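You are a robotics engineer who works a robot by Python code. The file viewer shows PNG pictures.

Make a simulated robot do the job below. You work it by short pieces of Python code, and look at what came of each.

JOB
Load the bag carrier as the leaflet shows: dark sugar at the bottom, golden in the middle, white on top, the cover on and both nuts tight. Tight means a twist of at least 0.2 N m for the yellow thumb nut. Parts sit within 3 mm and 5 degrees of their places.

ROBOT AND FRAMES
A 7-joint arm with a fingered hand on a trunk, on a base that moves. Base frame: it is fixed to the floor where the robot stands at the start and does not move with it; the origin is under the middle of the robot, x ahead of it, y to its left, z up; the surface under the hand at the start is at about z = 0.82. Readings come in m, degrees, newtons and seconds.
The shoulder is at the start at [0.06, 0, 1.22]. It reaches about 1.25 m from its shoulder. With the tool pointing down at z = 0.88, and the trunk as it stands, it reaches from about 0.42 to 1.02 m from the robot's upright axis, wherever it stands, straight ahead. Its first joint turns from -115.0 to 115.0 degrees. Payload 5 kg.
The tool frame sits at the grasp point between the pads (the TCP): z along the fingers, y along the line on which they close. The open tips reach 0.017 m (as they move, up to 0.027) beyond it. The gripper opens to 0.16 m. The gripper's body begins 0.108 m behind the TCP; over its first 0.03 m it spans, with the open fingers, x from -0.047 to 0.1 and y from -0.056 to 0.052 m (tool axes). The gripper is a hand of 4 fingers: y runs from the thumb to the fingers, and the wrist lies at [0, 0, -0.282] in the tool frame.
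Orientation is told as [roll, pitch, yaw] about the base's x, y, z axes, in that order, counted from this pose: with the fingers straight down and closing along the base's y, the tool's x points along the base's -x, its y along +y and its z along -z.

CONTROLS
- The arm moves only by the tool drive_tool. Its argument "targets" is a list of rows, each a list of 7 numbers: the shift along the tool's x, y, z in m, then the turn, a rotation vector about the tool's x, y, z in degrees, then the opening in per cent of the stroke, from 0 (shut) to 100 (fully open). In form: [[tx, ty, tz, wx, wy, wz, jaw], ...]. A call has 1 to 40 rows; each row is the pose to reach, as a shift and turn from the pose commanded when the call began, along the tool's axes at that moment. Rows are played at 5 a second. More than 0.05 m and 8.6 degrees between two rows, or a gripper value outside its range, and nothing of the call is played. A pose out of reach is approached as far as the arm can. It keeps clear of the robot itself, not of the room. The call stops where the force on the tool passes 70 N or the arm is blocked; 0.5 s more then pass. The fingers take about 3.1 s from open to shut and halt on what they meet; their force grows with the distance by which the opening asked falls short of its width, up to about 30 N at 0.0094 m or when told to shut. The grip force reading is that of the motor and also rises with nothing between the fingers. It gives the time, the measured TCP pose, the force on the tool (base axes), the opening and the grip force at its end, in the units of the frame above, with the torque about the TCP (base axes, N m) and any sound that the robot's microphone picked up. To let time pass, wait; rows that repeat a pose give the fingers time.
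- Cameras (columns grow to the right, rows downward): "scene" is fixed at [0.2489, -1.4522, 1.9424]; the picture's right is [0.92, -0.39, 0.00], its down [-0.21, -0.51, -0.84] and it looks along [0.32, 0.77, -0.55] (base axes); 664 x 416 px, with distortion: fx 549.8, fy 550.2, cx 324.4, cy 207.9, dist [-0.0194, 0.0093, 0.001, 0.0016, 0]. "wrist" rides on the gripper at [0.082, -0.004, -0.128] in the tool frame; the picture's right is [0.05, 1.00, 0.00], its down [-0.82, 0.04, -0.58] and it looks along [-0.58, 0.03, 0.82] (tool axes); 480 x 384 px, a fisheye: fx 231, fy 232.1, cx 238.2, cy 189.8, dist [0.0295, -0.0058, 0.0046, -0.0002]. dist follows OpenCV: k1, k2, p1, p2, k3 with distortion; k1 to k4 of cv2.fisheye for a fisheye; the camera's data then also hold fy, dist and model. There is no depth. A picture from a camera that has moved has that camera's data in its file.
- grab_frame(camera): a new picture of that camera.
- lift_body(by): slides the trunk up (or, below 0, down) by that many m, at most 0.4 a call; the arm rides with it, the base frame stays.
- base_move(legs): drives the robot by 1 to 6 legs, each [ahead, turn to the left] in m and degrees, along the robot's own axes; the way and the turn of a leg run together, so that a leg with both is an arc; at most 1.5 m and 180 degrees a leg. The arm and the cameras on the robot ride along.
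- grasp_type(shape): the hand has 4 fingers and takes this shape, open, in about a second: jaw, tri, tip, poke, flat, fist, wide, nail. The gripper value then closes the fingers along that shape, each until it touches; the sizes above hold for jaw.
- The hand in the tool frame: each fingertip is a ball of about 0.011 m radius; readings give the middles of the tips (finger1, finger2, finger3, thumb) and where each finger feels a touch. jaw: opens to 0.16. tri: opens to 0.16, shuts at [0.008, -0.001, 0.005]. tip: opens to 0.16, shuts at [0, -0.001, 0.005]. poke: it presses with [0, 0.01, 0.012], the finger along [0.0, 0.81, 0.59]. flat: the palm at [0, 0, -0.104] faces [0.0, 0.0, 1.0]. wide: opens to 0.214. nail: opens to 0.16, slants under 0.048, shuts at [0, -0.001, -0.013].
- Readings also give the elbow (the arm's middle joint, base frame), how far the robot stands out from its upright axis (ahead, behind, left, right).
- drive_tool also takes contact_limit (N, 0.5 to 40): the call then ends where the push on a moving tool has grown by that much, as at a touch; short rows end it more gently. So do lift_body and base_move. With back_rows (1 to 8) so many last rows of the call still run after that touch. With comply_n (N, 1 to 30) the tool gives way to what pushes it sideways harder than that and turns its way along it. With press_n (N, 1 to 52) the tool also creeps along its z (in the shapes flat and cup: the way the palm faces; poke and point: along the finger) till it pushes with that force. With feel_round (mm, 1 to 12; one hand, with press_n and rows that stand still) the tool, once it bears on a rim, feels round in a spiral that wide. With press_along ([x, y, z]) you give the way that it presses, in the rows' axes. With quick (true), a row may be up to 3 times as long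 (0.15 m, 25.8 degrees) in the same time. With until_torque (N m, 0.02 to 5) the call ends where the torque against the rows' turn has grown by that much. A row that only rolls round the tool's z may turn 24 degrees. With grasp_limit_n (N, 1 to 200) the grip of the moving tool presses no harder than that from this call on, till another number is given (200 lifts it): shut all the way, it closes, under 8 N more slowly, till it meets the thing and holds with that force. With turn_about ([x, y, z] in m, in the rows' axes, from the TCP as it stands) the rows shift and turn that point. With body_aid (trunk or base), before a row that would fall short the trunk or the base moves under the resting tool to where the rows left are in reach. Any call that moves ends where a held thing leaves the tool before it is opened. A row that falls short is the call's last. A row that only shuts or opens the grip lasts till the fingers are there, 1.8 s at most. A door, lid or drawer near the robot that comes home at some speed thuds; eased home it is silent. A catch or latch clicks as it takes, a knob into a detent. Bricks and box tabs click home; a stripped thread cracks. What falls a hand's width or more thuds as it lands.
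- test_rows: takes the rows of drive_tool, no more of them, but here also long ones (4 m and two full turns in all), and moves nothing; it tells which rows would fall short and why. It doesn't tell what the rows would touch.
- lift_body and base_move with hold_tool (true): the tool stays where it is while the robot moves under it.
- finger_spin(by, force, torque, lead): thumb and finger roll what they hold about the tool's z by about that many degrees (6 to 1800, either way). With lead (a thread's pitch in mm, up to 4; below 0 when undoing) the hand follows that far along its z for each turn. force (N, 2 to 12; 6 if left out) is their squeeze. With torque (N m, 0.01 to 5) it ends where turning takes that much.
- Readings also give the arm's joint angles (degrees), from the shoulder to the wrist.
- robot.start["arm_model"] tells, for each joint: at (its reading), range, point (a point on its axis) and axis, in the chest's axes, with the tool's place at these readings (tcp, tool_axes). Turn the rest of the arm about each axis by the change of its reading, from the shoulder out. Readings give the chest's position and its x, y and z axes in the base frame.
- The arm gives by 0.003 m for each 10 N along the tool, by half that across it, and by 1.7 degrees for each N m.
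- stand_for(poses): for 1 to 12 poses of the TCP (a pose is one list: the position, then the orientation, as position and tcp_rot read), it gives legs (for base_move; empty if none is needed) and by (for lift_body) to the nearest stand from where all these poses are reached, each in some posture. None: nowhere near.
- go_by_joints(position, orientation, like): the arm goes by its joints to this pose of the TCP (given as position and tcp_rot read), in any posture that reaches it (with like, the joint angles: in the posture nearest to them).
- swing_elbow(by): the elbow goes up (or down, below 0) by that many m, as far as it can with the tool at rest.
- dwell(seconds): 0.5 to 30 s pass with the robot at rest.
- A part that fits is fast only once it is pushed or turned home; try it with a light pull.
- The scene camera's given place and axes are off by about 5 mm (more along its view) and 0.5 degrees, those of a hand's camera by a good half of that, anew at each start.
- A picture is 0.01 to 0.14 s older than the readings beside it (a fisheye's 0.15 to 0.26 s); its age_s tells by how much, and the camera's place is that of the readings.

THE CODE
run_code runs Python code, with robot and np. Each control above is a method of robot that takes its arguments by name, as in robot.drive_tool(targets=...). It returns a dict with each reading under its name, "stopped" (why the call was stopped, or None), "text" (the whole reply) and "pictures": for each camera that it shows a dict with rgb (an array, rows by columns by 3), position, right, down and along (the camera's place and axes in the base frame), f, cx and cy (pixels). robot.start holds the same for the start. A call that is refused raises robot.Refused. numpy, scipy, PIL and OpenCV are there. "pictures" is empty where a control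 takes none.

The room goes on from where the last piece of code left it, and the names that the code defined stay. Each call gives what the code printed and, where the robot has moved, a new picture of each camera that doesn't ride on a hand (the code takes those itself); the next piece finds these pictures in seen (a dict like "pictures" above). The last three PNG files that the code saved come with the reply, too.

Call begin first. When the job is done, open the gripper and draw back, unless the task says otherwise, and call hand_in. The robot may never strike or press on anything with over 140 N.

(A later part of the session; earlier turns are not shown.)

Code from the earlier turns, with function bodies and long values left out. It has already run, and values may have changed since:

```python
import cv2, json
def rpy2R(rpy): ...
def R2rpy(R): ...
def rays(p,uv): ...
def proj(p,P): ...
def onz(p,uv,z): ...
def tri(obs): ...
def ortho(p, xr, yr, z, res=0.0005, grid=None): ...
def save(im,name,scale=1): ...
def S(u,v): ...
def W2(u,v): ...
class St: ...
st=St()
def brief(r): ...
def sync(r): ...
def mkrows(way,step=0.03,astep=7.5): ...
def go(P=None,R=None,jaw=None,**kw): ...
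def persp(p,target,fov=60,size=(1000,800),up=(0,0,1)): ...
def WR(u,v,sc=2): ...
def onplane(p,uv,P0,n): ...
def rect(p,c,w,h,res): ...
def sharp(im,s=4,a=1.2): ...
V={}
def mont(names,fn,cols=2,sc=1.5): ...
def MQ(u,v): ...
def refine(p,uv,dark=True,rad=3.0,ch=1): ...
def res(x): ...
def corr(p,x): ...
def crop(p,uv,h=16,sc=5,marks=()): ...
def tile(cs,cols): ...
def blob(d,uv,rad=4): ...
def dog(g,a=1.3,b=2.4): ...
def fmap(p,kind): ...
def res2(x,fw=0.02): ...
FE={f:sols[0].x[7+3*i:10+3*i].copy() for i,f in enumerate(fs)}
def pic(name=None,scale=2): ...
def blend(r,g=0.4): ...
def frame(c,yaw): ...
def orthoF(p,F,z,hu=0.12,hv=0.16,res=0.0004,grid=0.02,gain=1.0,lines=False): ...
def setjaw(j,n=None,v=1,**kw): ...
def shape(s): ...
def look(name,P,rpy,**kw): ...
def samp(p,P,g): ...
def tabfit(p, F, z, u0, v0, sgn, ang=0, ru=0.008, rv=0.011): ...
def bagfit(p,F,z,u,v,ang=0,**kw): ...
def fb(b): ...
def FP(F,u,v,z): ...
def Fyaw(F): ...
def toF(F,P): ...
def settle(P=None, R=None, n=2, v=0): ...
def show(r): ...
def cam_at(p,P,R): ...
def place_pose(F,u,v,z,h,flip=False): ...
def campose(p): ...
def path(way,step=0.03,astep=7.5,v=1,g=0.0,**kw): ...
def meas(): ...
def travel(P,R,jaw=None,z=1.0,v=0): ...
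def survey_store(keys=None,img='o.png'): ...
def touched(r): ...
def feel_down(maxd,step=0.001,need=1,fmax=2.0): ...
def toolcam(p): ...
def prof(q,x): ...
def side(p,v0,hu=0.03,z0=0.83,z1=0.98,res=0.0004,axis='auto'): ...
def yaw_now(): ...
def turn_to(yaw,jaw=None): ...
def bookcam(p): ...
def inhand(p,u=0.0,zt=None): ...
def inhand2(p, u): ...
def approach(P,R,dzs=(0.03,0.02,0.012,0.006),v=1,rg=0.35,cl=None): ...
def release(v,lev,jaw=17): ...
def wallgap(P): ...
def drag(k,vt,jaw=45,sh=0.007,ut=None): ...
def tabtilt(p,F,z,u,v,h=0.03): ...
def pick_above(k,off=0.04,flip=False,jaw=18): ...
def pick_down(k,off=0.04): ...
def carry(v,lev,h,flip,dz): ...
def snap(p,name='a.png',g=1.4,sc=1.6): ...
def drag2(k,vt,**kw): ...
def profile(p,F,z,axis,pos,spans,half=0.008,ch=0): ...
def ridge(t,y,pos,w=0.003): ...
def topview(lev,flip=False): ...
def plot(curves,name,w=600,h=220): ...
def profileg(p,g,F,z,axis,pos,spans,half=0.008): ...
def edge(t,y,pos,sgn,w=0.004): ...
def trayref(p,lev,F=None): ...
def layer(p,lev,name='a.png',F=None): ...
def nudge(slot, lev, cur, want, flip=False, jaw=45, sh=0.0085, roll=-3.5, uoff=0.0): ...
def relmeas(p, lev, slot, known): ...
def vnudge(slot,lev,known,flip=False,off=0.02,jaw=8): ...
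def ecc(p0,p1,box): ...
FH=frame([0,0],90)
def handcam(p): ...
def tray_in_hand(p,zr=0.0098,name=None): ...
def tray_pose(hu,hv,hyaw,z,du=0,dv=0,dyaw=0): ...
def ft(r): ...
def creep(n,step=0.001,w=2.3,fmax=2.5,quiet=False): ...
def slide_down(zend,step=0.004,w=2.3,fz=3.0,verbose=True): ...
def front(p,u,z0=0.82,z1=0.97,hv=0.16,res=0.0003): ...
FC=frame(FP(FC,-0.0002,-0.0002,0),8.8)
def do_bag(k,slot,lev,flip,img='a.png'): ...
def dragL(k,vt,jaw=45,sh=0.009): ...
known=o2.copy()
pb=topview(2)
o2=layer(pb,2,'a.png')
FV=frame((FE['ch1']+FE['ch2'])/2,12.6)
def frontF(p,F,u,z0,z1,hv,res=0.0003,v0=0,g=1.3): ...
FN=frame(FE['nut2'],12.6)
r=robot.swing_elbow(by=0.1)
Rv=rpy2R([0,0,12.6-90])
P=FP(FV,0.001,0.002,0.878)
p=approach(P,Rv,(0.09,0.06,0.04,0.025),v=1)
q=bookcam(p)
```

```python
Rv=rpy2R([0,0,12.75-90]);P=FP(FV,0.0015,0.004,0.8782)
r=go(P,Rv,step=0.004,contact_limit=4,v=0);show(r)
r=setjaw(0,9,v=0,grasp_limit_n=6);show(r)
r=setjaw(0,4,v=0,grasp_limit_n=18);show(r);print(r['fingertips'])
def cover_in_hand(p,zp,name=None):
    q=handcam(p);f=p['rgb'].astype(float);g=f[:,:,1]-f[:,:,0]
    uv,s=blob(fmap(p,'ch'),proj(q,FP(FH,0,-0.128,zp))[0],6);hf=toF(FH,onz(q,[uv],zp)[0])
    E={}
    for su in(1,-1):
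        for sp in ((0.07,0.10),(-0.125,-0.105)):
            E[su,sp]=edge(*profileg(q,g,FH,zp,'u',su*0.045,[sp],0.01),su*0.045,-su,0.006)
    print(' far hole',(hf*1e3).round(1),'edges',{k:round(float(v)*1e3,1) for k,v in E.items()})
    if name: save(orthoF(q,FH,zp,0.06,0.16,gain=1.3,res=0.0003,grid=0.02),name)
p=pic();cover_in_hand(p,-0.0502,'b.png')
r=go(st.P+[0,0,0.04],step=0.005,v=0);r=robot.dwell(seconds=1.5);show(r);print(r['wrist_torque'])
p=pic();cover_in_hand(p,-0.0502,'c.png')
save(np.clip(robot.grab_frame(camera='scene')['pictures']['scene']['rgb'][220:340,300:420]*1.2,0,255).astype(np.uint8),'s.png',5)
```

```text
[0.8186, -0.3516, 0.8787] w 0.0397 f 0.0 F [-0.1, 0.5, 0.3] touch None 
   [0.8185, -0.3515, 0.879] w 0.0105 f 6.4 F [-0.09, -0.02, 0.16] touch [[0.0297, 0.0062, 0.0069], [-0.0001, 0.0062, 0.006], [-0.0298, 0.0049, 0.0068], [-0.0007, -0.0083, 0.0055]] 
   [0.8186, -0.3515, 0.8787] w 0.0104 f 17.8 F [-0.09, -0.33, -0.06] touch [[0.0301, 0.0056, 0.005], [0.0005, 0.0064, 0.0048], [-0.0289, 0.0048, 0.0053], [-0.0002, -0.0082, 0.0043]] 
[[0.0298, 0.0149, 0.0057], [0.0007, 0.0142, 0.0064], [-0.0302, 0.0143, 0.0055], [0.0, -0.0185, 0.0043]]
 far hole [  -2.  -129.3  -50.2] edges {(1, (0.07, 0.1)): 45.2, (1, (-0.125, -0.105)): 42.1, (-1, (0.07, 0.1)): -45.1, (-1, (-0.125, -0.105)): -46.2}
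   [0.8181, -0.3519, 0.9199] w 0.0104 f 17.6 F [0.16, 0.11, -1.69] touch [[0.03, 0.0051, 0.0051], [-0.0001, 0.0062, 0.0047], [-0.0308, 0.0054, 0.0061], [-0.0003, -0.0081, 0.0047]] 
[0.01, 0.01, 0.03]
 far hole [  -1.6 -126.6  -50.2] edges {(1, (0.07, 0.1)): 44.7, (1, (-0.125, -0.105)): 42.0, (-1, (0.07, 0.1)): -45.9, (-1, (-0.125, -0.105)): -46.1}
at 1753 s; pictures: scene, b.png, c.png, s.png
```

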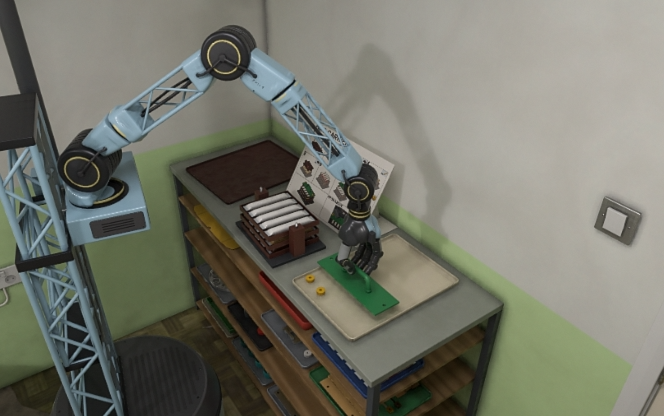

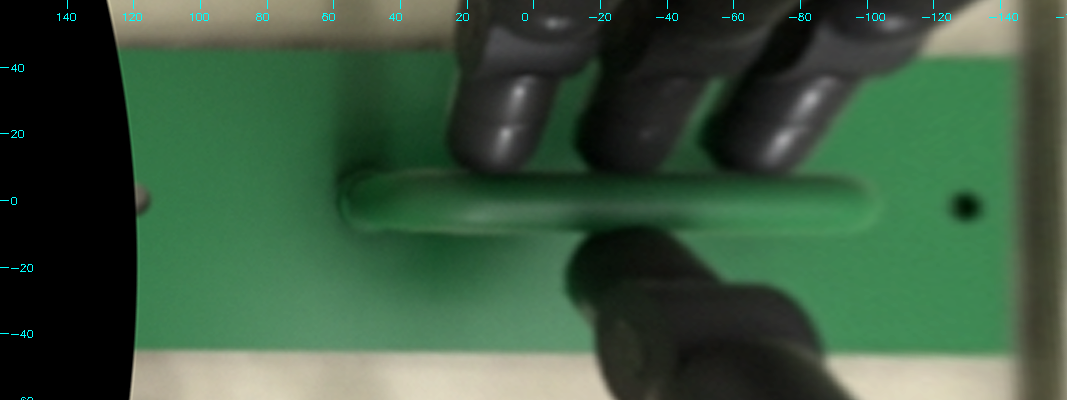

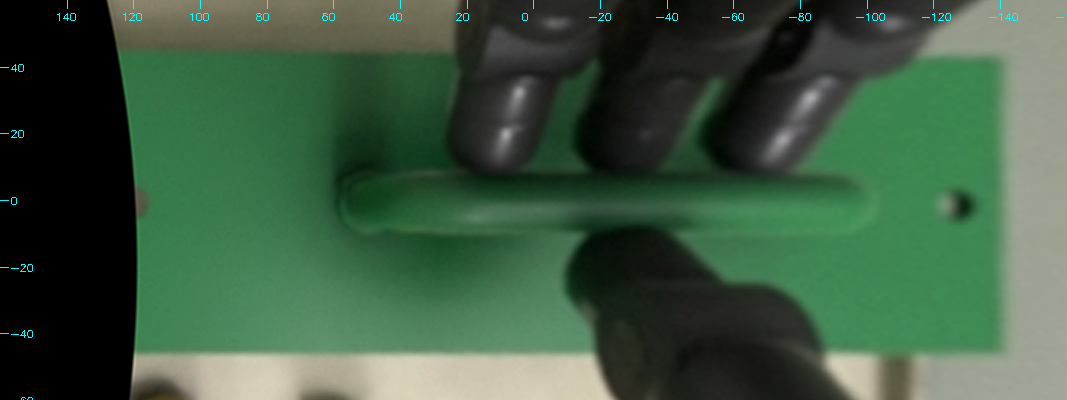

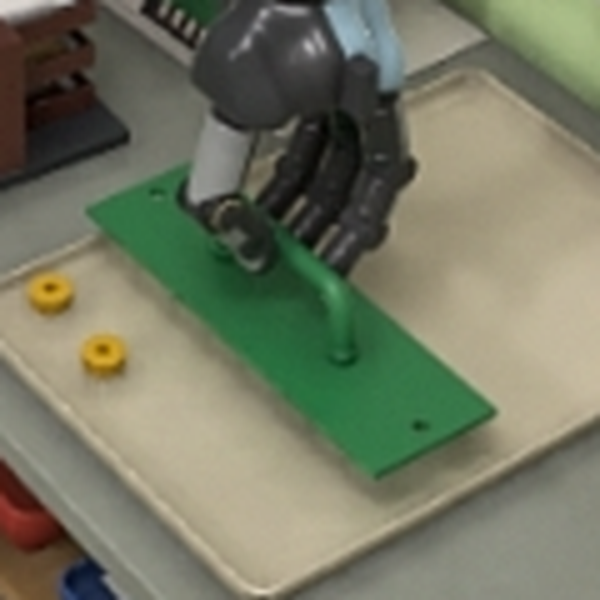

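```python
FC=frame(FP(FC,0.0004,0.0003,0),8.8)
CH=(-0.00115,-0.0042,-0.33)
P,R=tray_pose(*CH,1.011)
r=path([([st.P[0],st.P[1],1.045],None,None),([0.73,-0.25,1.045],None,None),([P[0],P[1],1.045],R,None)],step=0.02,v=0);show(r)
p=approach(P,R,(0.03,0.024,0.018,0.012,0.007,0.003,0),v=1,rg=0.25,cl=4)
show(st.last);cover_in_hand(p,-0.0505,'b.png')
save(np.clip(robot.grab_frame(camera='scene')['pictures']['scene']['rgb'][160:270,220:340]*1.2,0,255).astype(np.uint8),'s.png',7)
```

```text
[0.7008, 0.0055, 1.0465] w 0.0104 f 17.6 F [0.2, 0.5, -2.0] touch [[0.0301, 0.0062, 0.005], [0.0007, 0.0058, 0.0048], [-0.0306, 0.0046, 0.0061], [-0.0004, -0.0082, 0.0038]] 
  err [0.3 1.5 1.2] [ 0.11 -0.18 -0.08]
  err [-0.2 -0.7 -1.2] [-0.23  0.   -0.14]
  err [-1.2  0.5 -0.3] [-0.21 -0.   -0.11]
  err [ 0.3  0.8 -0. ] [-0.21 -0.02 -0.11]
  err [-1.2  0.5  0.1] [-0.25 -0.02 -0.11]
  err [0.3 0.1 1.2] [-0.19 -0.08 -0.14]
  err [-0.5  0.9 -0. ] [-0.2  -0.01 -0.17]
   [0.7008, 0.0039, 1.0112] w 0.0105 f 18.2 F [0.0, 0.33, -1.16] touch [[0.0297, 0.0058, 0.0052], [0.0003, 0.0055, 0.0054], [-0.0298, 0.0056, 0.0052], [-0.0002, -0.0085, 0.0038]] 
 far hole [  -2.7 -128.6  -50.5] edges {(1, (0.07, 0.1)): 46.0, (1, (-0.125, -0.105)): 41.5, (-1, (0.07, 0.1)): -44.5, (-1, (-0.125, -0.105)): -47.0}
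at 1767 s; pictures: scene, b.png, s.png
```

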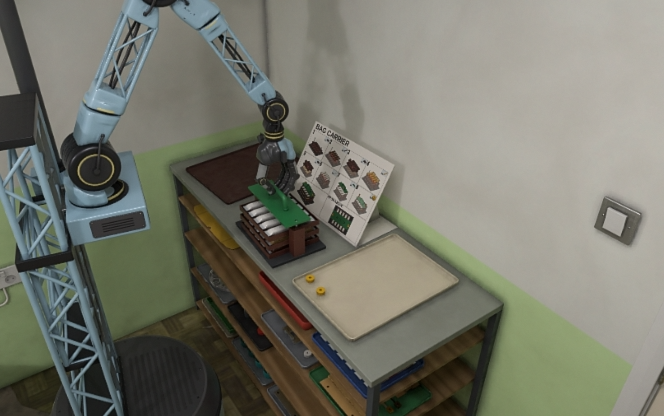

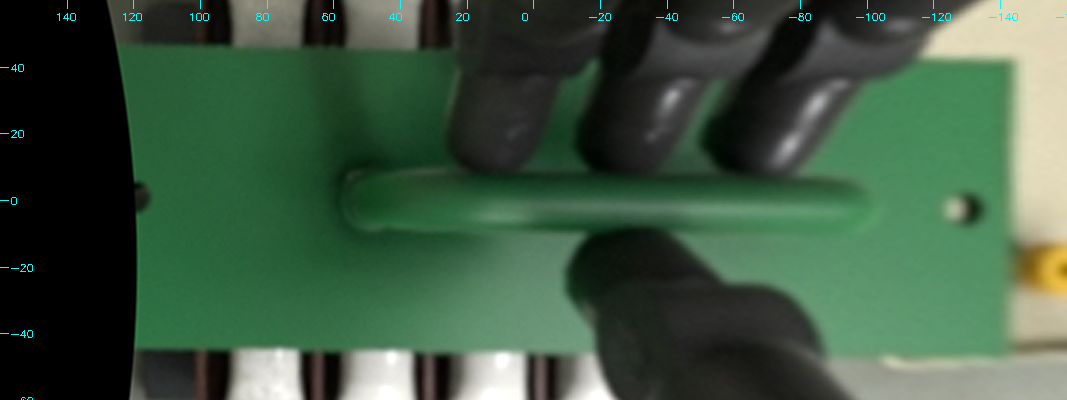

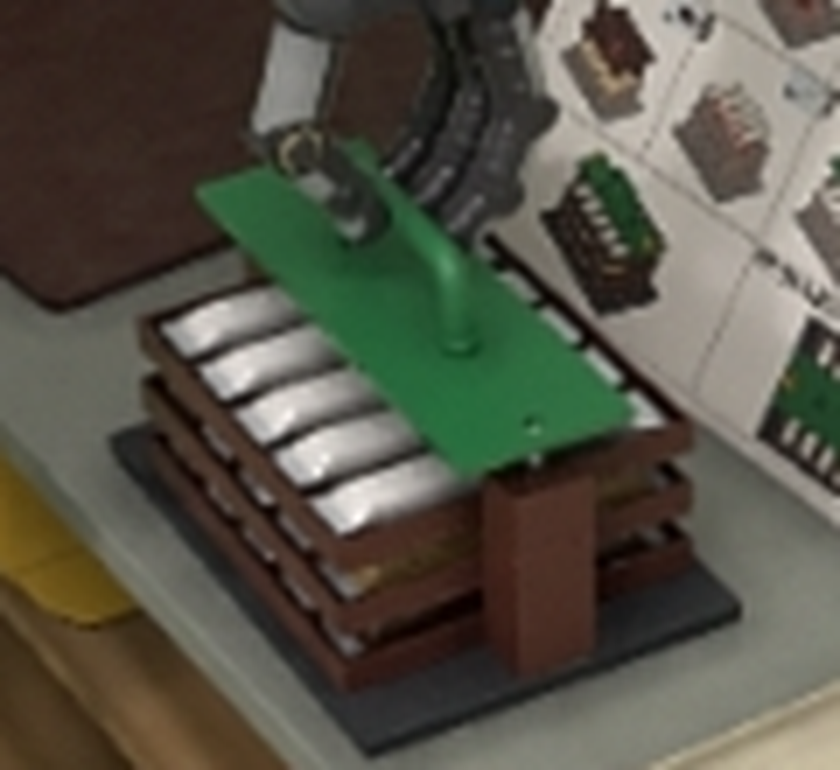

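```python
r=robot.dwell(seconds=3);print(ft(r))
go(st.P+[0,0,0.008],step=0.002,v=0);r=robot.dwell(seconds=3);print(ft(r),r['fingertips'])
p=pic();cover_in_hand(p,-0.0505,'b.png')
```

```text
z 1.0112 F(u,v,z) [-0.   0.2 -1.7] T(u,v,z) [-0.   -0.01 -0.01]
z 1.0197 F(u,v,z) [-0.1  0.1 -1.7] T(u,v,z) [0.01 0.06 0.02] [[0.0303, 0.0139, 0.0052], [-0.0006, 0.0135, 0.0064], [-0.0302, 0.0126, 0.0054], [0.0, -0.0185, 0.0043]]
 far hole [  -1.6 -127.8  -50.5] edges {(1, (0.07, 0.1)): 46.4, (1, (-0.125, -0.105)): 42.4, (-1, (0.07, 0.1)): -44.4, (-1, (-0.125, -0.105)): -45.7}
at 1774 s; pictures: scene, b.png
```

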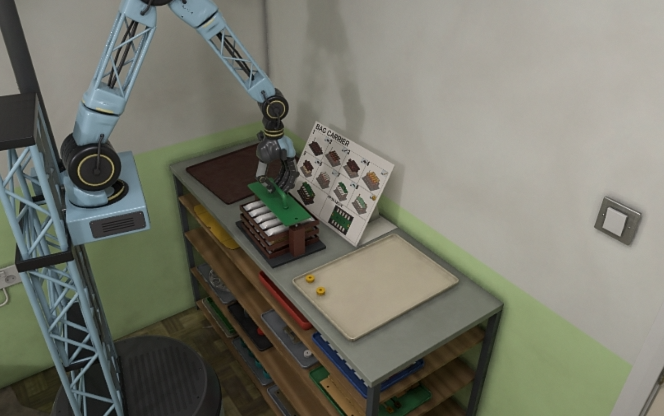

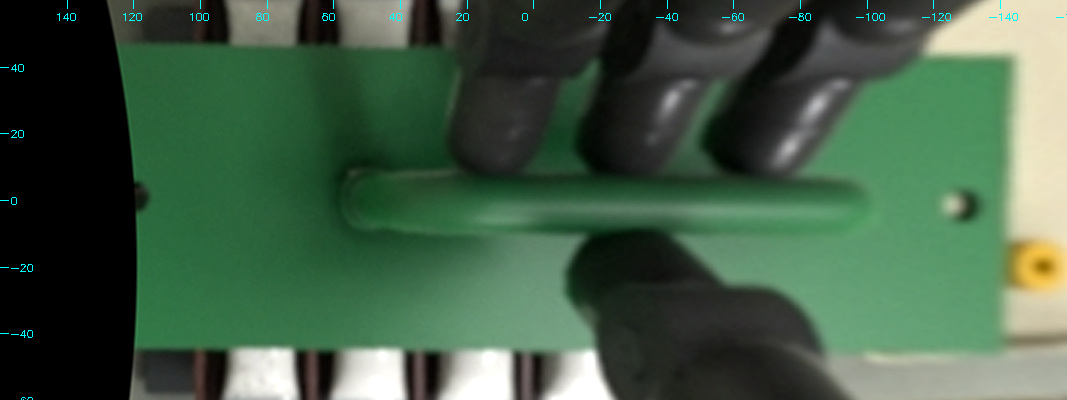

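```python
def cover_pose(p,zp=-0.0505):
    q=handcam(p);f=p['rgb'].astype(float);g=f[:,:,1]-f[:,:,0]
    c=[np.mean([edge(*profileg(q,g,FH,zp,'u',su*0.045,[sp],0.01),su*0.045,-su,0.006) for su in (1,-1)]) for sp in ((0.07,0.10),(-0.125,-0.105))]
    sl=(c[0]-c[1])/0.2
    return (c[0]+sl*(-0.0042-0.085),-0.0042,-np.degrees(sl))
for z in (1.015,1.011,1.009,1.008):
    CH=cover_pose(p);print(np.round([CH[0]*1e3,CH[2]],2),end=' ')
    P,R=tray_pose(*CH,z);r=go(P,R,step=0.002,astep=0.5,v=0,contact_limit=3);Pm,Rm,p,r=meas();e=Pm-st.P;st.P=st.P+0.15*e;print(ft(r),(e*1e3).round(1))
print(np.round(cover_pose(p),4))
for i in range(12):
    r=go(st.P-[0,0,0.001],v=0);r=robot.dwell(seconds=0.8);st.last=r;print('  cmd %.4f'%st.P[2],ft(r))
    if np.linalg.norm(np.array(r['mean force'])+[0,0,1.7])>1.5: break
p=pic();cover_in_hand(p,-0.0505,'b.png')
```

```text
[-0.18 -0.76] z 1.0149 F(u,v,z) [-0.1  0.  -1.7] T(u,v,z) [0.03 0.06 0.01] [ 0.8 -0.2  0.4]
[-0.15 -0.8 ] z 1.0113 F(u,v,z) [ 0.1 -0.  -1.8] T(u,v,z) [ 0.01  0.01 -0.02] [ 0.9 -0.6 -0. ]
[-0.19 -0.83] z 1.0086 F(u,v,z) [-0.1  0.  -1.3] T(u,v,z) [0.   0.02 0.  ] [-1.1 -1.3  0.3]
[-0.15 -0.8 ] z 1.0088 F(u,v,z) [-0.   0.2 -1.8] T(u,v,z) [ 0.05 -0.02 -0.01] [-0.6 -0.1  0.3]
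[-0.0001 -0.0042 -0.7878]
  cmd 1.0070 z 1.0070 F(u,v,z) [-0.1  0.4 -1.4] T(u,v,z) [-0.04 -0.02 -0.01]
  cmd 1.0060 z 1.0069 F(u,v,z) [0.1 2.2 0.2] T(u,v,z) [ 0.01 -0.   -0.02]
 far hole [  -1.4 -128.3  -50.5] edges {(1, (0.07, 0.1)): 46.9, (1, (-0.125, -0.105)): 43.0, (-1, (0.07, 0.1)): -43.8, (-1, (-0.125, -0.105)): -45.9}
at 1782 s; pictures: scene, b.png
```

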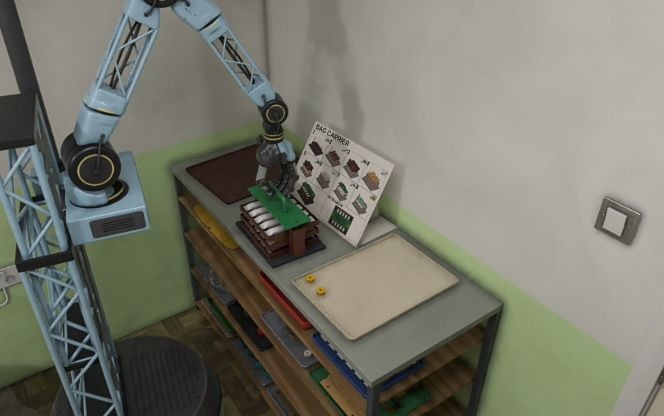

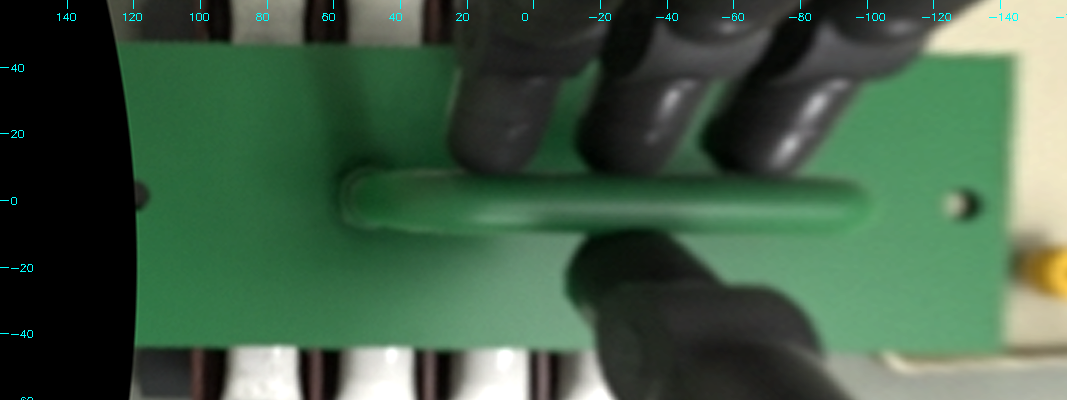

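```python
go(st.P+FC[2]*0.0005,v=0);st.last=robot.dwell(seconds=0.8);print(ft(st.last))
ok=slide_down(1.0,0.001,w=1.7,fz=3.5)
if ok: ok=slide_down(0.991,0.003,w=1.7,fz=3.0)
if ok: ok=slide_down(0.982,0.001,w=1.7,fz=3.0)
p=pic();cover_in_hand(p,-0.0505,'b.png');show(st.last)
save(np.clip(robot.grab_frame(camera='scene')['pictures']['scene']['rgb'][160:270,220:340]*1.2,0,255).astype(np.uint8),'s.png',7)
```

```text
z 1.0070 F(u,v,z) [0.2 2.5 0.2] T(u,v,z) [-0.01 -0.03  0.01]
  cmd 1.0050 z 1.0058 F(u,v,z) [ 0.   0.2 -1.4] T(u,v,z) [ 0.03 -0.06  0.02] 
  cmd 1.0040 z 1.0038 F(u,v,z) [ 0.1  0.3 -2.1] T(u,v,z) [ 0.03 -0.    0.  ] 
  cmd 1.0030 z 1.0031 F(u,v,z) [-0.  -0.1 -1.9] T(u,v,z) [-0.04 -0.01  0.01] 
  cmd 1.0020 z 1.0022 F(u,v,z) [ 0.1  0.  -1.3] T(u,v,z) [ 0.05  0.03 -0.02] 
  cmd 1.0010 z 1.0013 F(u,v,z) [-0.4  0.1 -1.6] T(u,v,z) [ 0.03  0.01 -0.01] 
  cmd 1.0000 z 0.9996 F(u,v,z) [ 0.1  0.2 -1.4] T(u,v,z) [-0.01 -0.01 -0.02] 
  cmd 1.0000 z 0.9995 F(u,v,z) [-0.   0.4 -1.3] T(u,v,z) [0.01 0.01 0.01] 
  cmd 0.9970 z 0.9971 F(u,v,z) [-0.2 -0.2 -1.4] T(u,v,z) [-0.02  0.01 -0.01] 
  cmd 0.9940 z 0.9949 F(u,v,z) [-0.3 -0.4 -1.5] T(u,v,z) [0.03 0.02 0.02] 
  cmd 0.9910 z 0.9902 F(u,v,z) [ 0.2 -0.1 -0.7] T(u,v,z) [-0.01 -0.04  0.04] 
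  cmd 0.9900 z 0.9900 F(u,v,z) [ 0.4 -0.3 -0.1] T(u,v,z) [-0.03  0.02  0.02] 
  cmd 0.9890 z 0.9897 F(u,v,z) [ 0.6 -0.3  2.6] T(u,v,z) [0.02 0.02 0.03] 
 far hole [  -3.4 -129.6  -50.5] edges {(1, (0.07, 0.1)): 45.6, (1, (-0.125, -0.105)): 41.1, (-1, (0.07, 0.1)): -45.1, (-1, (-0.125, -0.105)): -47.8}
   [0.7004, 0.0035, 0.9897] w 0.0093 f 17.5 F [0.66, -0.23, 2.57] touch [[0.0298, 0.0062, 0.0047], [0.0003, 0.0049, 0.0043], [-0.0296, 0.005, 0.0047], [-0.0005, -0.0077, 0.0054]]
at 1796 s; pictures: scene, b.png, s.png
```

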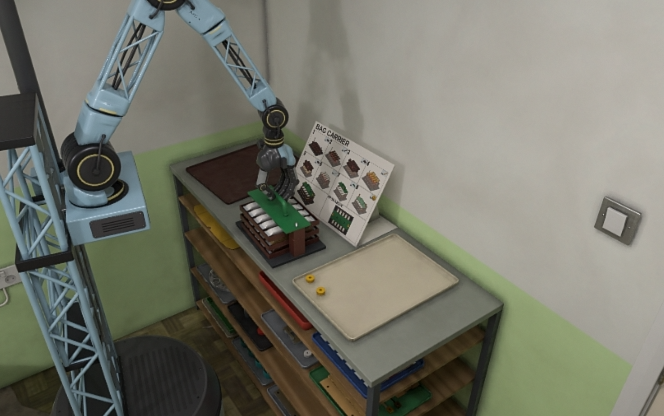

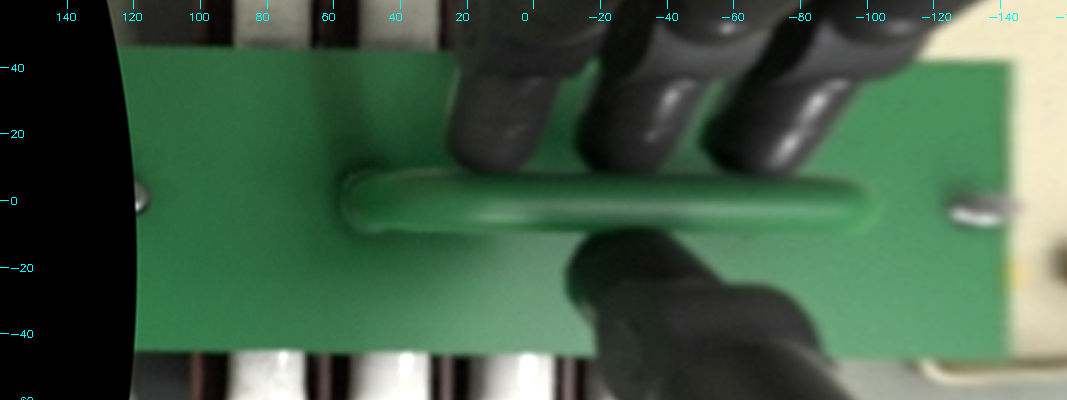

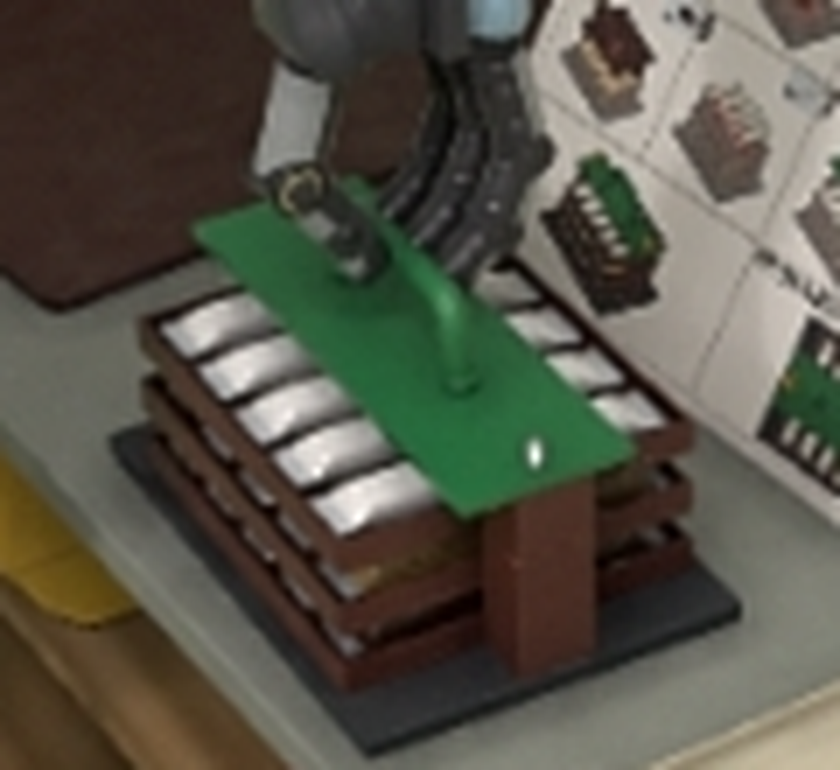

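```python
go(st.P+[0,0,0.0006],v=0)
r=setjaw(22,7,v=0);show(r)
go([st.P[0],st.P[1],1.06],step=0.012,v=0)
setjaw(100,12,v=0)
look('e1',FP(FC,-0.01,-0.09,1.03),[0,0,-81.2])
look('e2',FP(FC,-0.02,-0.124,1.01),[0,0,8.8])
look('e3',FP(FC,-0.02,0.0,1.05),[0,0,8.8])
look('e4',FP(FC,-0.02,0.124,1.01),[0,0,8.8])
def sideq(p,v0,hu=0.02,z0=0.925,z1=0.965,res=0.00012):
    c=FP(FC,0,v0,0);d=c-p['position'];d[2]=0;d/=np.linalg.norm(d);t=np.array([d[1],-d[0],0])
    T,Z=np.meshgrid(np.arange(-hu,hu,res),np.arange(z1,z0,-res))
    P=c+T.ravel()[:,None]*t;P[:,2]=Z.ravel();uv=proj(p,P).astype(np.float32)
    im=cv2.remap(p['rgb'],uv[:,0].reshape(T.shape),uv[:,1].reshape(T.shape),cv2.INTER_CUBIC)
    for z in np.arange(z0+0.005,z1,0.005):cv2.putText(im,'-%d'%round(z*1000),(0,int((z1-z)/res)+3),0,0.33,(0,255,255),1)
    for x in (-0.004,0,0.004): cv2.line(im,(int((hu+x)/res),0),(int((hu+x)/res),25),(0,255,255),1)
    return im
save(tile([sideq(V['e1'],-0.124),sideq(V['e2'],-0.124),sideq(V['e3'],-0.124),sideq(V['e4'],0.124)],4),'b.png')
mont(['e2','e3'],'a.png')
```

```text
[0.6998, 0.0038, 0.9894] w 0.0343 f 0.0 F [0.23, -0.11, 0.45] touch None 
time_s 1807.1 | position [0.7025, -0.0915, 1.0306] | tcp_rot [-0.1, -0.1, -81.0] | wrist_force [-0.8, -0.8, -0.9] | wrist_torque [0.0, -0.03, 0.01] | grip_width 0.1601 | finger_force 0.0 | stopped: None
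time_s 1810.7 | position [0.7007, -0.1263, 1.0108] | tcp_rot [0.2, 0.1, 8.9] | wrist_force [0.1, -0.4, -0.5] | wrist_torque [0.01, 0.01, -0.01] | grip_width 0.1601 | finger_force 0.0 | stopped: None
time_s 1813.0 | position [0.6825, -0.0029, 1.0493] | tcp_rot [0.0, 0.2, 8.7] | wrist_force [0.1, 0.1, -0.2] | wrist_torque [-0.01, 0.01, -0.02] | grip_width 0.1601 | finger_force 0.0 | stopped: None
time_s 1815.3 | position [0.6599, 0.1188, 1.0093] | tcp_rot [0.0, 0.2, 8.7] | wrist_force [-0.1, 0.5, 0.3] | wrist_torque [-0.02, -0.01, 0.0] | grip_width 0.1601 | finger_force 0.1 | stopped: None
at 1815 s; pictures: scene, b.png, a.png
```

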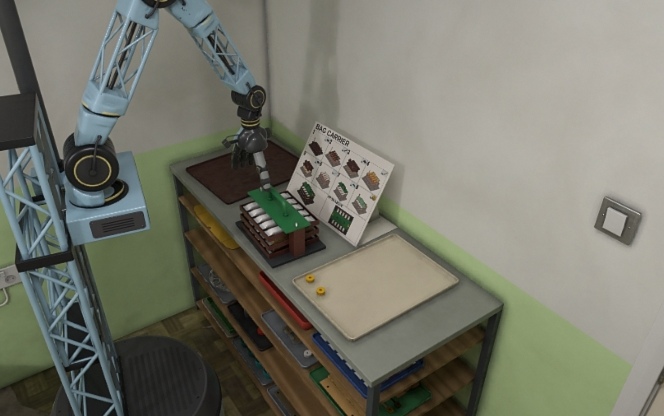

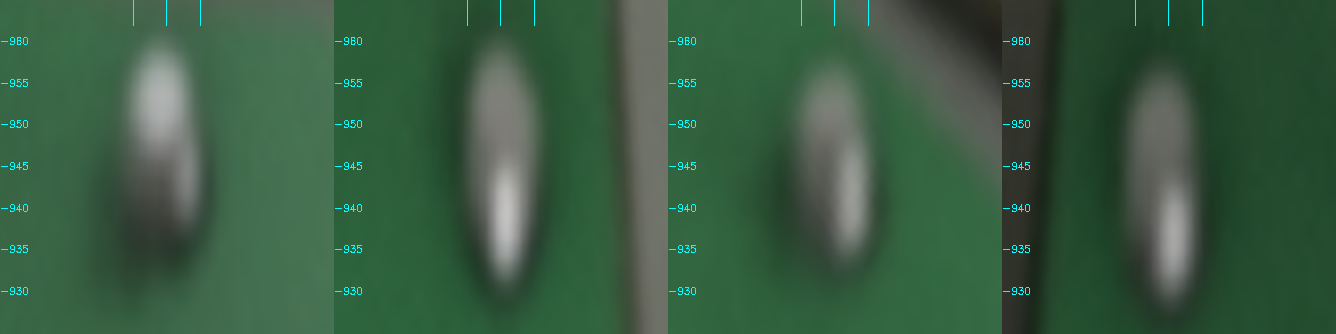

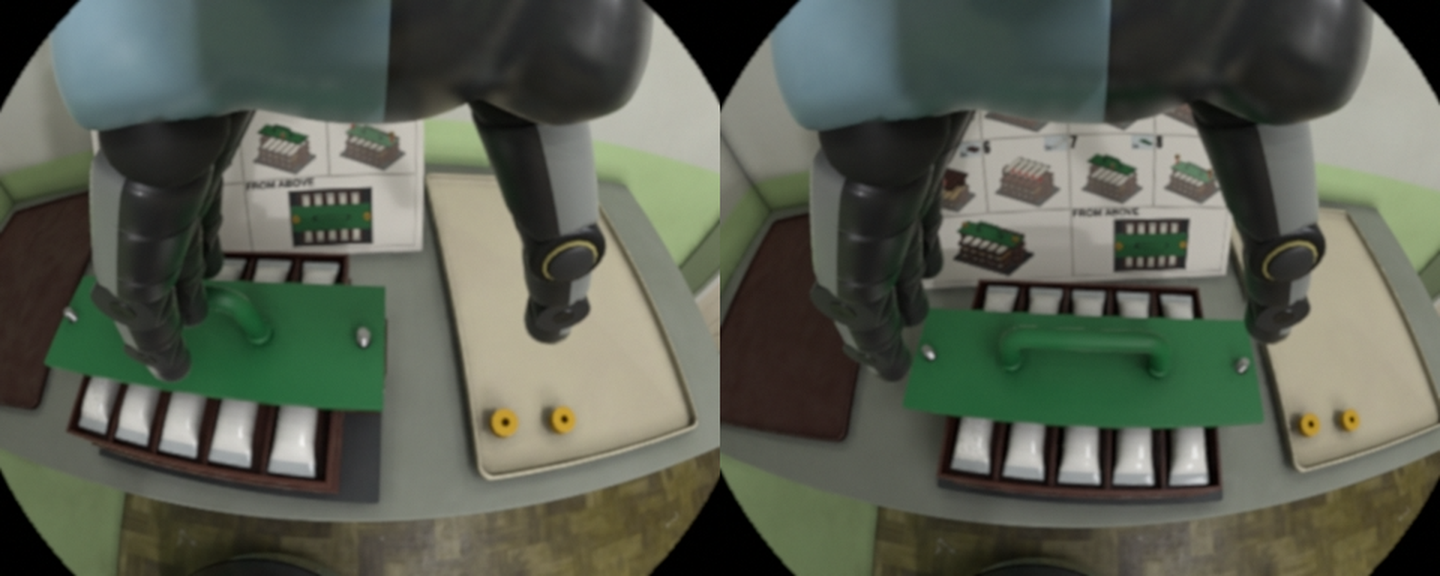

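```python
go(FP(FC,-0.02,0.1,1.06),rpy2R([0,0,8.8]),v=0)
N1=FE['nut1'].copy();N2=FE['nut2'].copy()
go([N1[0],N1[1]-0.05,1.06],rpy2R([0,0,-50]),v=0)
Rn=rpy2R([0,0,-122])
go([N1[0],N1[1]-0.03,1.04],Rn,v=0)
shape('tip');r=setjaw(24,14,v=0);print(r['fingertips'],r['joint angles'])
go([N1[0],N1[1],1.02],Rn,v=0)
p=approach([N1[0],N1[1],0.87],Rn,(0.11,0.06,0.03,0.01),v=0,cl=4)
def findnut(p,X,z):
    q=bookcam(p);uv,s=blob(-dog(p['rgb'][:,:,0].astype(float),2.2,4.0),proj(q,[X[0],X[1],z])[0],9)
    return onz(q,[uv],z)[0],s
X,s=findnut(p,N1,0.8395);print(X,s,N1)
snap(p,g=1.0)
save(orthoF(bookcam(p),frame(N1,12.6),0.835,0.07,0.09,res=0.0002,grid=0.01),'b.png')
```

```text
[[0.0298, 0.1237, -0.0145], [-0.0002, 0.0296, 0.0059], [-0.0298, 0.1185, -0.0106], [-0.0003, -0.0313, 0.0043]] [11.3, 29.8, -21.2, 111.6, 16.4, 41.1, -10.6]
[ 0.7095 -0.2589  0.8395] 49.3096410580269 [ 0.7104 -0.2579  0.8392]
at 1837 s; pictures: scene, a.png, b.png
```

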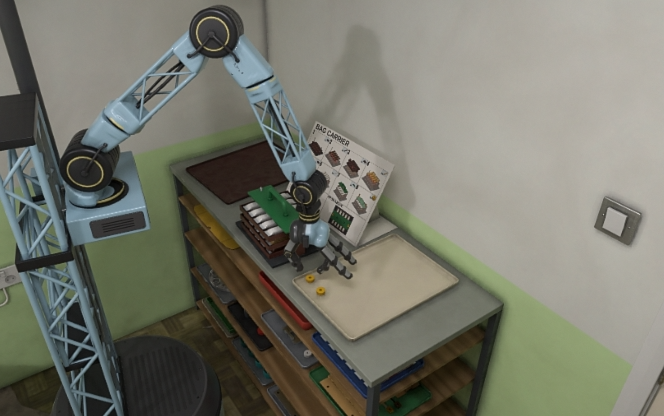

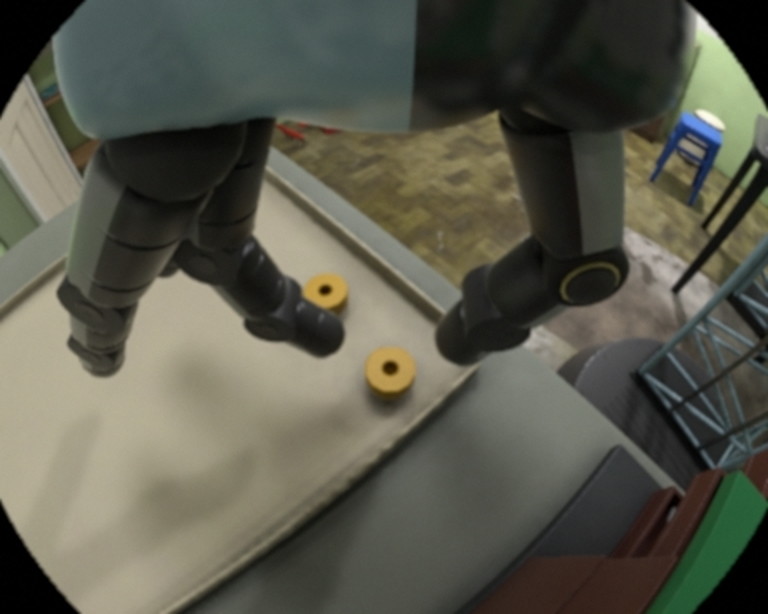

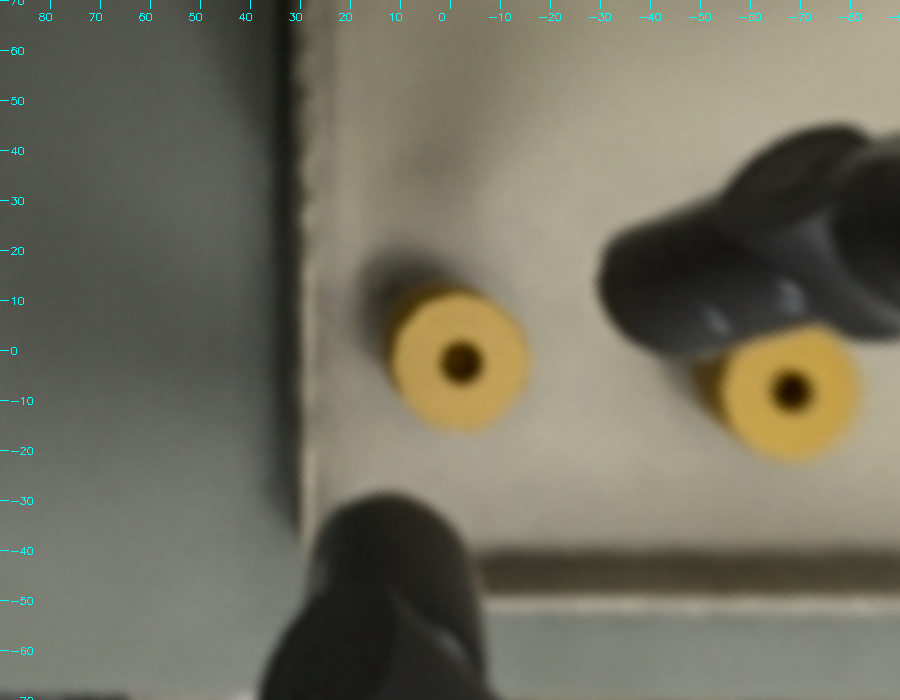

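```python
def nut_in_hand(p,zt):
    q=handcam(p);uv,s=blob(-dog(p['rgb'][:,:,0].astype(float),2.6,4.6),proj(q,[0,0,-zt])[0],10)
    X=onz(q,[uv],-zt)[0];return np.array([-X[0],X[1]]),s   # tool x, y of the hole's mouth
def pick_nut(N,yaw):
    Rn=rpy2R([0,0,yaw]);setjaw(21,3,v=0)
    go([N[0],N[1],0.875],Rn,v=0,contact_limit=4,step=0.005);Pm,Rm,p,r=meas()
    X,s=findnut(p,N,0.8395);print(X,s)
    P=np.array([X[0],X[1],0.856])+Rn[:,1]*0.001
    r=go(P,Rn,step=0.004,contact_limit=3,v=0);Pm,Rm,p,r=meas();X,s=findnut(p,N,0.8395);print(X,s)
    P=np.array([X[0],X[1],0.847])+Rn[:,1]*0.001
    r=go(P,Rn,step=0.002,contact_limit=3,v=0);show(r)
    r=feel_down(0.005,0.0007,need=1,fmax=1.0);show(r)
    if touched(r) or r['mean force'][2]>1: go(st.P+[0,0,0.0006],v=0)
    zg=st.P[2]
    r=setjaw(0,7,v=0,grasp_limit_n=7);show(r);print(r['fingertips'])
    p0=pic()
    r=go(st.P+[0,0,0.04],step=0.005,v=0);r=robot.dwell(seconds=1);show(r)
    p=pic();print('zt',zg-0.8395,nut_in_hand(p0,zg-0.8395),nut_in_hand(p,zg-0.8395))
    return p,zg-0.8395
p,ztn=pick_nut(N1,-90)
snap(p,g=1.0)
```

```text
[ 0.7099 -0.2584  0.8395] 43.44163716797867
[ 0.7111 -0.258   0.8395] 42.15264011909651
   [0.7125, -0.2587, 0.8461] w 0.0329 f 0.1 F [-0.8, -0.2, -0.3] touch None 
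   [0.7102, -0.2595, 0.8423] w 0.0332 f 0.1 F [0.11, 0.05, 1.7] touch [None, [-0.0008, 0.0264, 0.0191], None, [-0.0016, -0.0338, 0.0196]] 
   [0.7102, -0.2595, 0.8425] w 0.0223 f 7.2 F [-0.23, 0.02, 1.49] touch [None, [0.0001, 0.0131, 0.0056], None, [-0.0004, -0.0142, 0.0071]] 
[[0.0299, 0.0982, 0.0034], [-0.0006, 0.0211, 0.0058], [-0.0306, 0.0995, 0.0034], [0.0006, -0.0235, 0.0041]]
   [0.7128, -0.2592, 0.8831] w 0.0222 f 7.1 F [0.02, 0.1, 0.09] touch [None, [0.0004, 0.0133, 0.0059], None, [-0.0002, -0.0128, 0.0036]] 
zt 0.0038999999999997925 (array([-0.0006,  0.0007]), np.float64(36.51578219921245)) (array([-0.0006,  0.0006]), np.float64(40.486640367076795))
at 1856 s; pictures: scene, a.png
```

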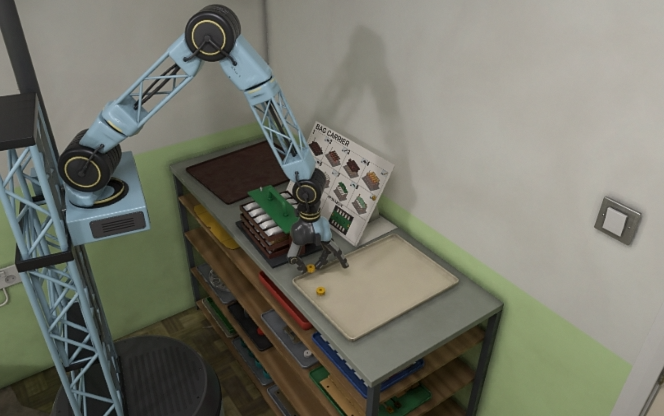

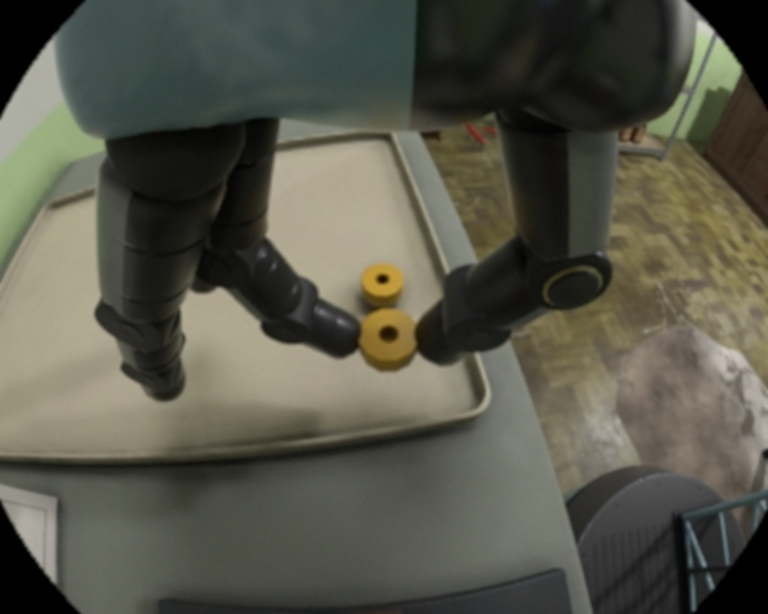

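```python
NH=nut_in_hand(p,0.0035)[0];print(NH)
def nut_pose(v,z,u=0.0,yaw=-81.2):
    R=rpy2R([0,0,yaw]);return FP(FC,u,v,z)-R@np.array([NH[0],NH[1],0]),R
P,R=nut_pose(0.1243,1.005)
r=path([([st.P[0],st.P[1]-0.02,0.93],None,None),([st.P[0],st.P[1]-0.02,1.05],None,None),([P[0],P[1],1.05],R,None)],step=0.02,v=0);show(r)
p=approach(P,R,(0.04,0.03,0.02,0.012,0.006,0),v=1,rg=0.25,cl=4)
def rodview(p,v0):
    q=bookcam(p);im=orthoF(q,frame(FP(FC,0,v0,0),8.8),0.939,0.025,0.03,res=0.0001,grid=0.005)
    for z,col in((0.939,(255,0,0)),(0.953,(255,0,255))):
        for a in np.arange(0,360,20):
            X=onz(q,proj(q,FP(FC,0.004*np.cos(np.radians(a)),v0+0.004*np.sin(np.radians(a)),z)),0.939)[0];t=toF(FC,X)
            cv2.circle(im,(int((0.03-(t[1]-v0))/0.0001),int((0.025-t[0])/0.0001)),1,col,-1)
    return im
snap(p,g=1.0);save(rodview(p,0.1243),'b.png',1.3);print(nut_in_hand(p,0.0035))
```

```text
[-0.0003  0.0006]
   [0.6779, 0.123, 1.0491] w 0.0222 f 6.8 F [0.1, -0.4, -0.5] touch [None, [0.0004, 0.0134, 0.0058], None, [0.0005, -0.0138, 0.0038]] 
  err [-2.   0.4 -0.1] [-0.05 -0.05 -0.02]
  err [ 2.4 -0.2 -1.1] [-0.15 -0.13 -0.04]
  err [ 1.4 -0.4 -0.7] [-0.14 -0.08 -0.04]
  err [-0.   0.2  0.5] [-0.08 -0.06 -0.01]
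  err [1.2 0.1 0. ] [-0.13 -0.11 -0.04]
  err [ 0.1 -0.5 -0.2] [-0.11 -0.12 -0.02]
(array([-0.0001,  0.0007]), np.float64(41.817510138214736))
at 1870 s; pictures: scene, a.png, b.png
```

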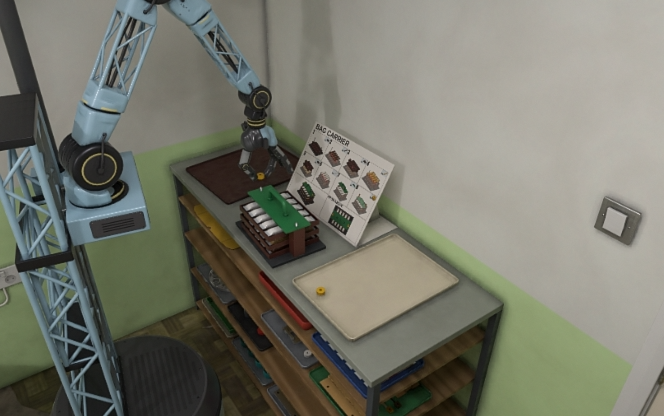

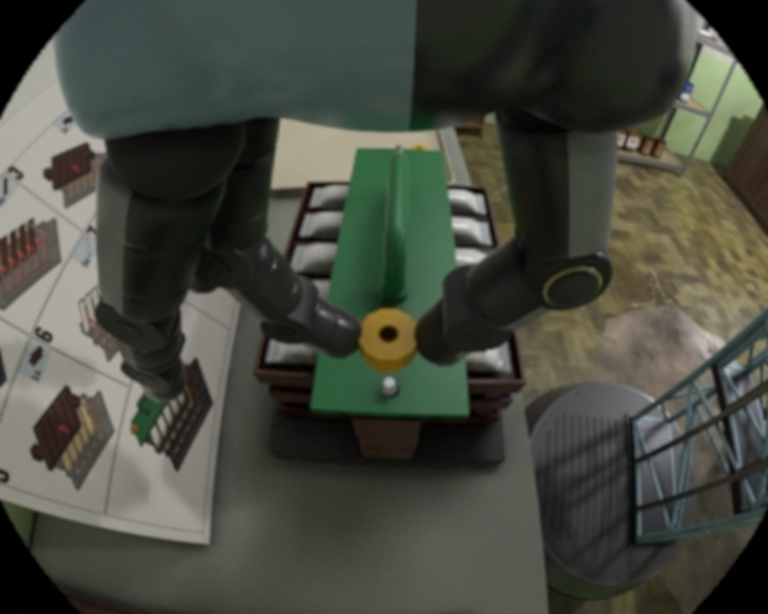

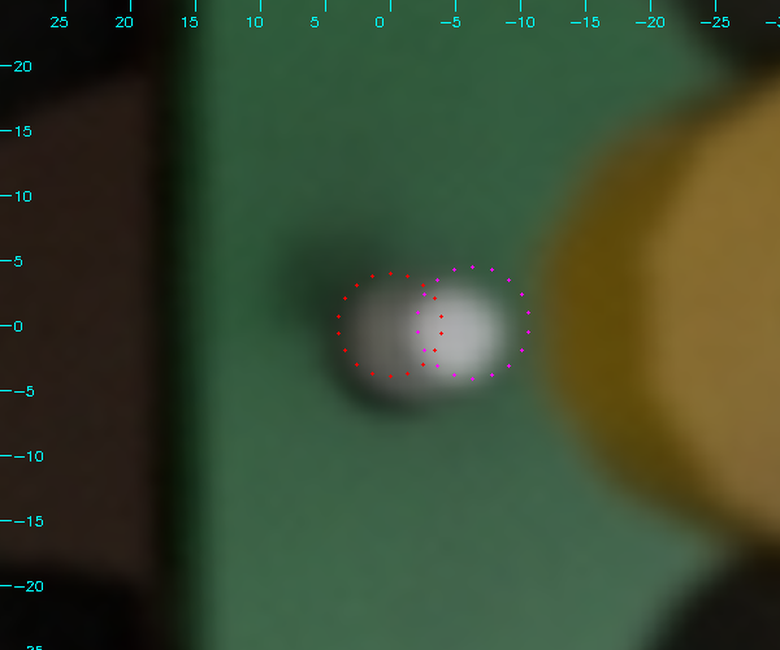

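```python
P,R=nut_pose(0.1245,0.977,u=-0.0009)
r=go(P,R,step=0.003,contact_limit=3,v=0);r=robot.dwell(seconds=1);print(ft(r))
def nut_down(n=16,fz=2.0):
    for i in range(n):
        F=np.array(st.last.get('mean force',[0,0,0.]));F[2]=0;d=np.clip(F*0.00025,-0.0005,0.0005)*(np.linalg.norm(F)>0.6)
        r=go(st.P+d-[0,0,0.0007 if not d.any() else 0.0003],v=0);r=robot.dwell(seconds=1.0);st.last=r;print('  cmd %.4f'%st.P[2],ft(r),[None if t is None else t[2] for t in r['touch']])
        if r['mean force'][2]>fz and np.linalg.norm(r['mean force'][:2])<0.8 or r['mean force'][2]>4: break
st.last=r;nut_down()
p=pic();print(nut_in_hand(p,0.0035))
def nutzoom(p): return crop({'rgb':np.ascontiguousarray(p['rgb'][::-1,::-1])},(243,212),45,7)
save(nutzoom(p),'b.png')
```

```text
z 0.9764 F(u,v,z) [-0.1  0.  -0.3] T(u,v,z) [-0.03 -0.01 -0.01]
  cmd 0.9763 z 0.9777 F(u,v,z) [-0.2  0.1 -0. ] T(u,v,z) [ 0.01 -0.02 -0.03] [None, 0.0061, None, 0.0033]
  cmd 0.9756 z 0.9777 F(u,v,z) [-0.1 -0.2 -0. ] T(u,v,z) [ 0.01 -0.01 -0.01] [None, 0.0067, None, 0.0032]
  cmd 0.9749 z 0.9754 F(u,v,z) [ 0.  -0.   0.3] T(u,v,z) [ 0.02  0.04 -0.01] [None, 0.0063, None, 0.004]
  cmd 0.9742 z 0.9747 F(u,v,z) [0.  0.2 0.1] T(u,v,z) [-0.01  0.02  0.04] [None, 0.0057, None, 0.0047]
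  cmd 0.9735 z 0.9747 F(u,v,z) [ 0.2  0.  -0.3] T(u,v,z) [ 0.01 -0.03 -0.01] [None, 0.0058, None, 0.0041]
  cmd 0.9728 z 0.9719 F(u,v,z) [-0.1 -0.2 -0.2] T(u,v,z) [ 0.02 -0.    0.02] [None, 0.0052, None, 0.0044]
  cmd 0.9721 z 0.9719 F(u,v,z) [ 0.1 -0.   0. ] T(u,v,z) [-0.01 -0.05  0.02] [None, 0.0057, None, 0.0041]
  cmd 0.9714 z 0.9721 F(u,v,z) [-0.2 -0.2 -0.2] T(u,v,z) [ 0.01  0.01 -0.01] [None, 0.0064, None, 0.0034]
  cmd 0.9707 z 0.9715 F(u,v,z) [-0.5  0.1 -0.1] T(u,v,z) [ 0.02 -0.   -0.03] [None, 0.0053, None, 0.0034]
  cmd 0.9700 z 0.9718 F(u,v,z) [ 0.2 -0.1 -0.1] T(u,v,z) [-0.01  0.02  0.02] [None, 0.0057, None, 0.0039]
  cmd 0.9693 z 0.9697 F(u,v,z) [ 1.  -0.3  0.2] T(u,v,z) [-0.02 -0.02 -0.01] [None, 0.0052, None, 0.0033]
  cmd 0.9690 z 0.9691 F(u,v,z) [1.  0.2 0. ] T(u,v,z) [ 0.    0.02 -0.01] [None, 0.0055, None, 0.005]
  cmd 0.9687 z 0.9693 F(u,v,z) [-0.1 -0.2 -0.3] T(u,v,z) [-0.02  0.01 -0.02] [None, 0.0057, None, 0.0055]
  cmd 0.9680 z 0.9691 F(u,v,z) [ 0.2 -0.2 -0.1] T(u,v,z) [ 0.01 -0.01  0.01] [None, 0.0064, None, 0.0048]
  cmd 0.9673 z 0.9680 F(u,v,z) [-0.5 -0.5 -0.1] T(u,v,z) [ 0.03 -0.   -0.03] [None, 0.006, None, 0.0043]
  cmd 0.9670 z 0.9680 F(u,v,z) [-0.5 -0.5 -0.3] T(u,v,z) [ 0.03 -0.02  0.  ] [None, 0.0062, None, 0.0056]
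(array([0.0001, 0.0008]), np.float64(42.72671257545757))
Traceback (most recent call last):
  File "code97", line 12, in <module>
    save(nutzoom(p),'b.png')
         ~~~~~~~^^^
  File "code97", line 11, in nutzoom
    def nutzoom(p): return crop({'rgb':np.ascontiguousarray(p['rgb'][::-1,::-1])},(243,212),45,7)
                           ~~~~^^^^^^^^^^^^^^^^^^^^^^^^^^^^^^^^^^^^^^^^^^^^^^^^^^^^^^^^^^^^^^^^^^
  File "code10", line 5, in crop
    c=cv2.warpAffine(p['rgb'],M,(2*h*sc,2*h*sc),flags=cv2.INTER_CUBIC)
cv2.error: OpenCV(4.12.0) /io/opencv/modules/imgproc/src/imgwarp.cpp:2729: error: (-215:Assertion failed) (M0.type() == CV_32F || M0.type() == CV_64F) && M0.rows == 2 && M0.cols == 3 in function 'warpAffine'
at 1896 s; pictures: scene
```

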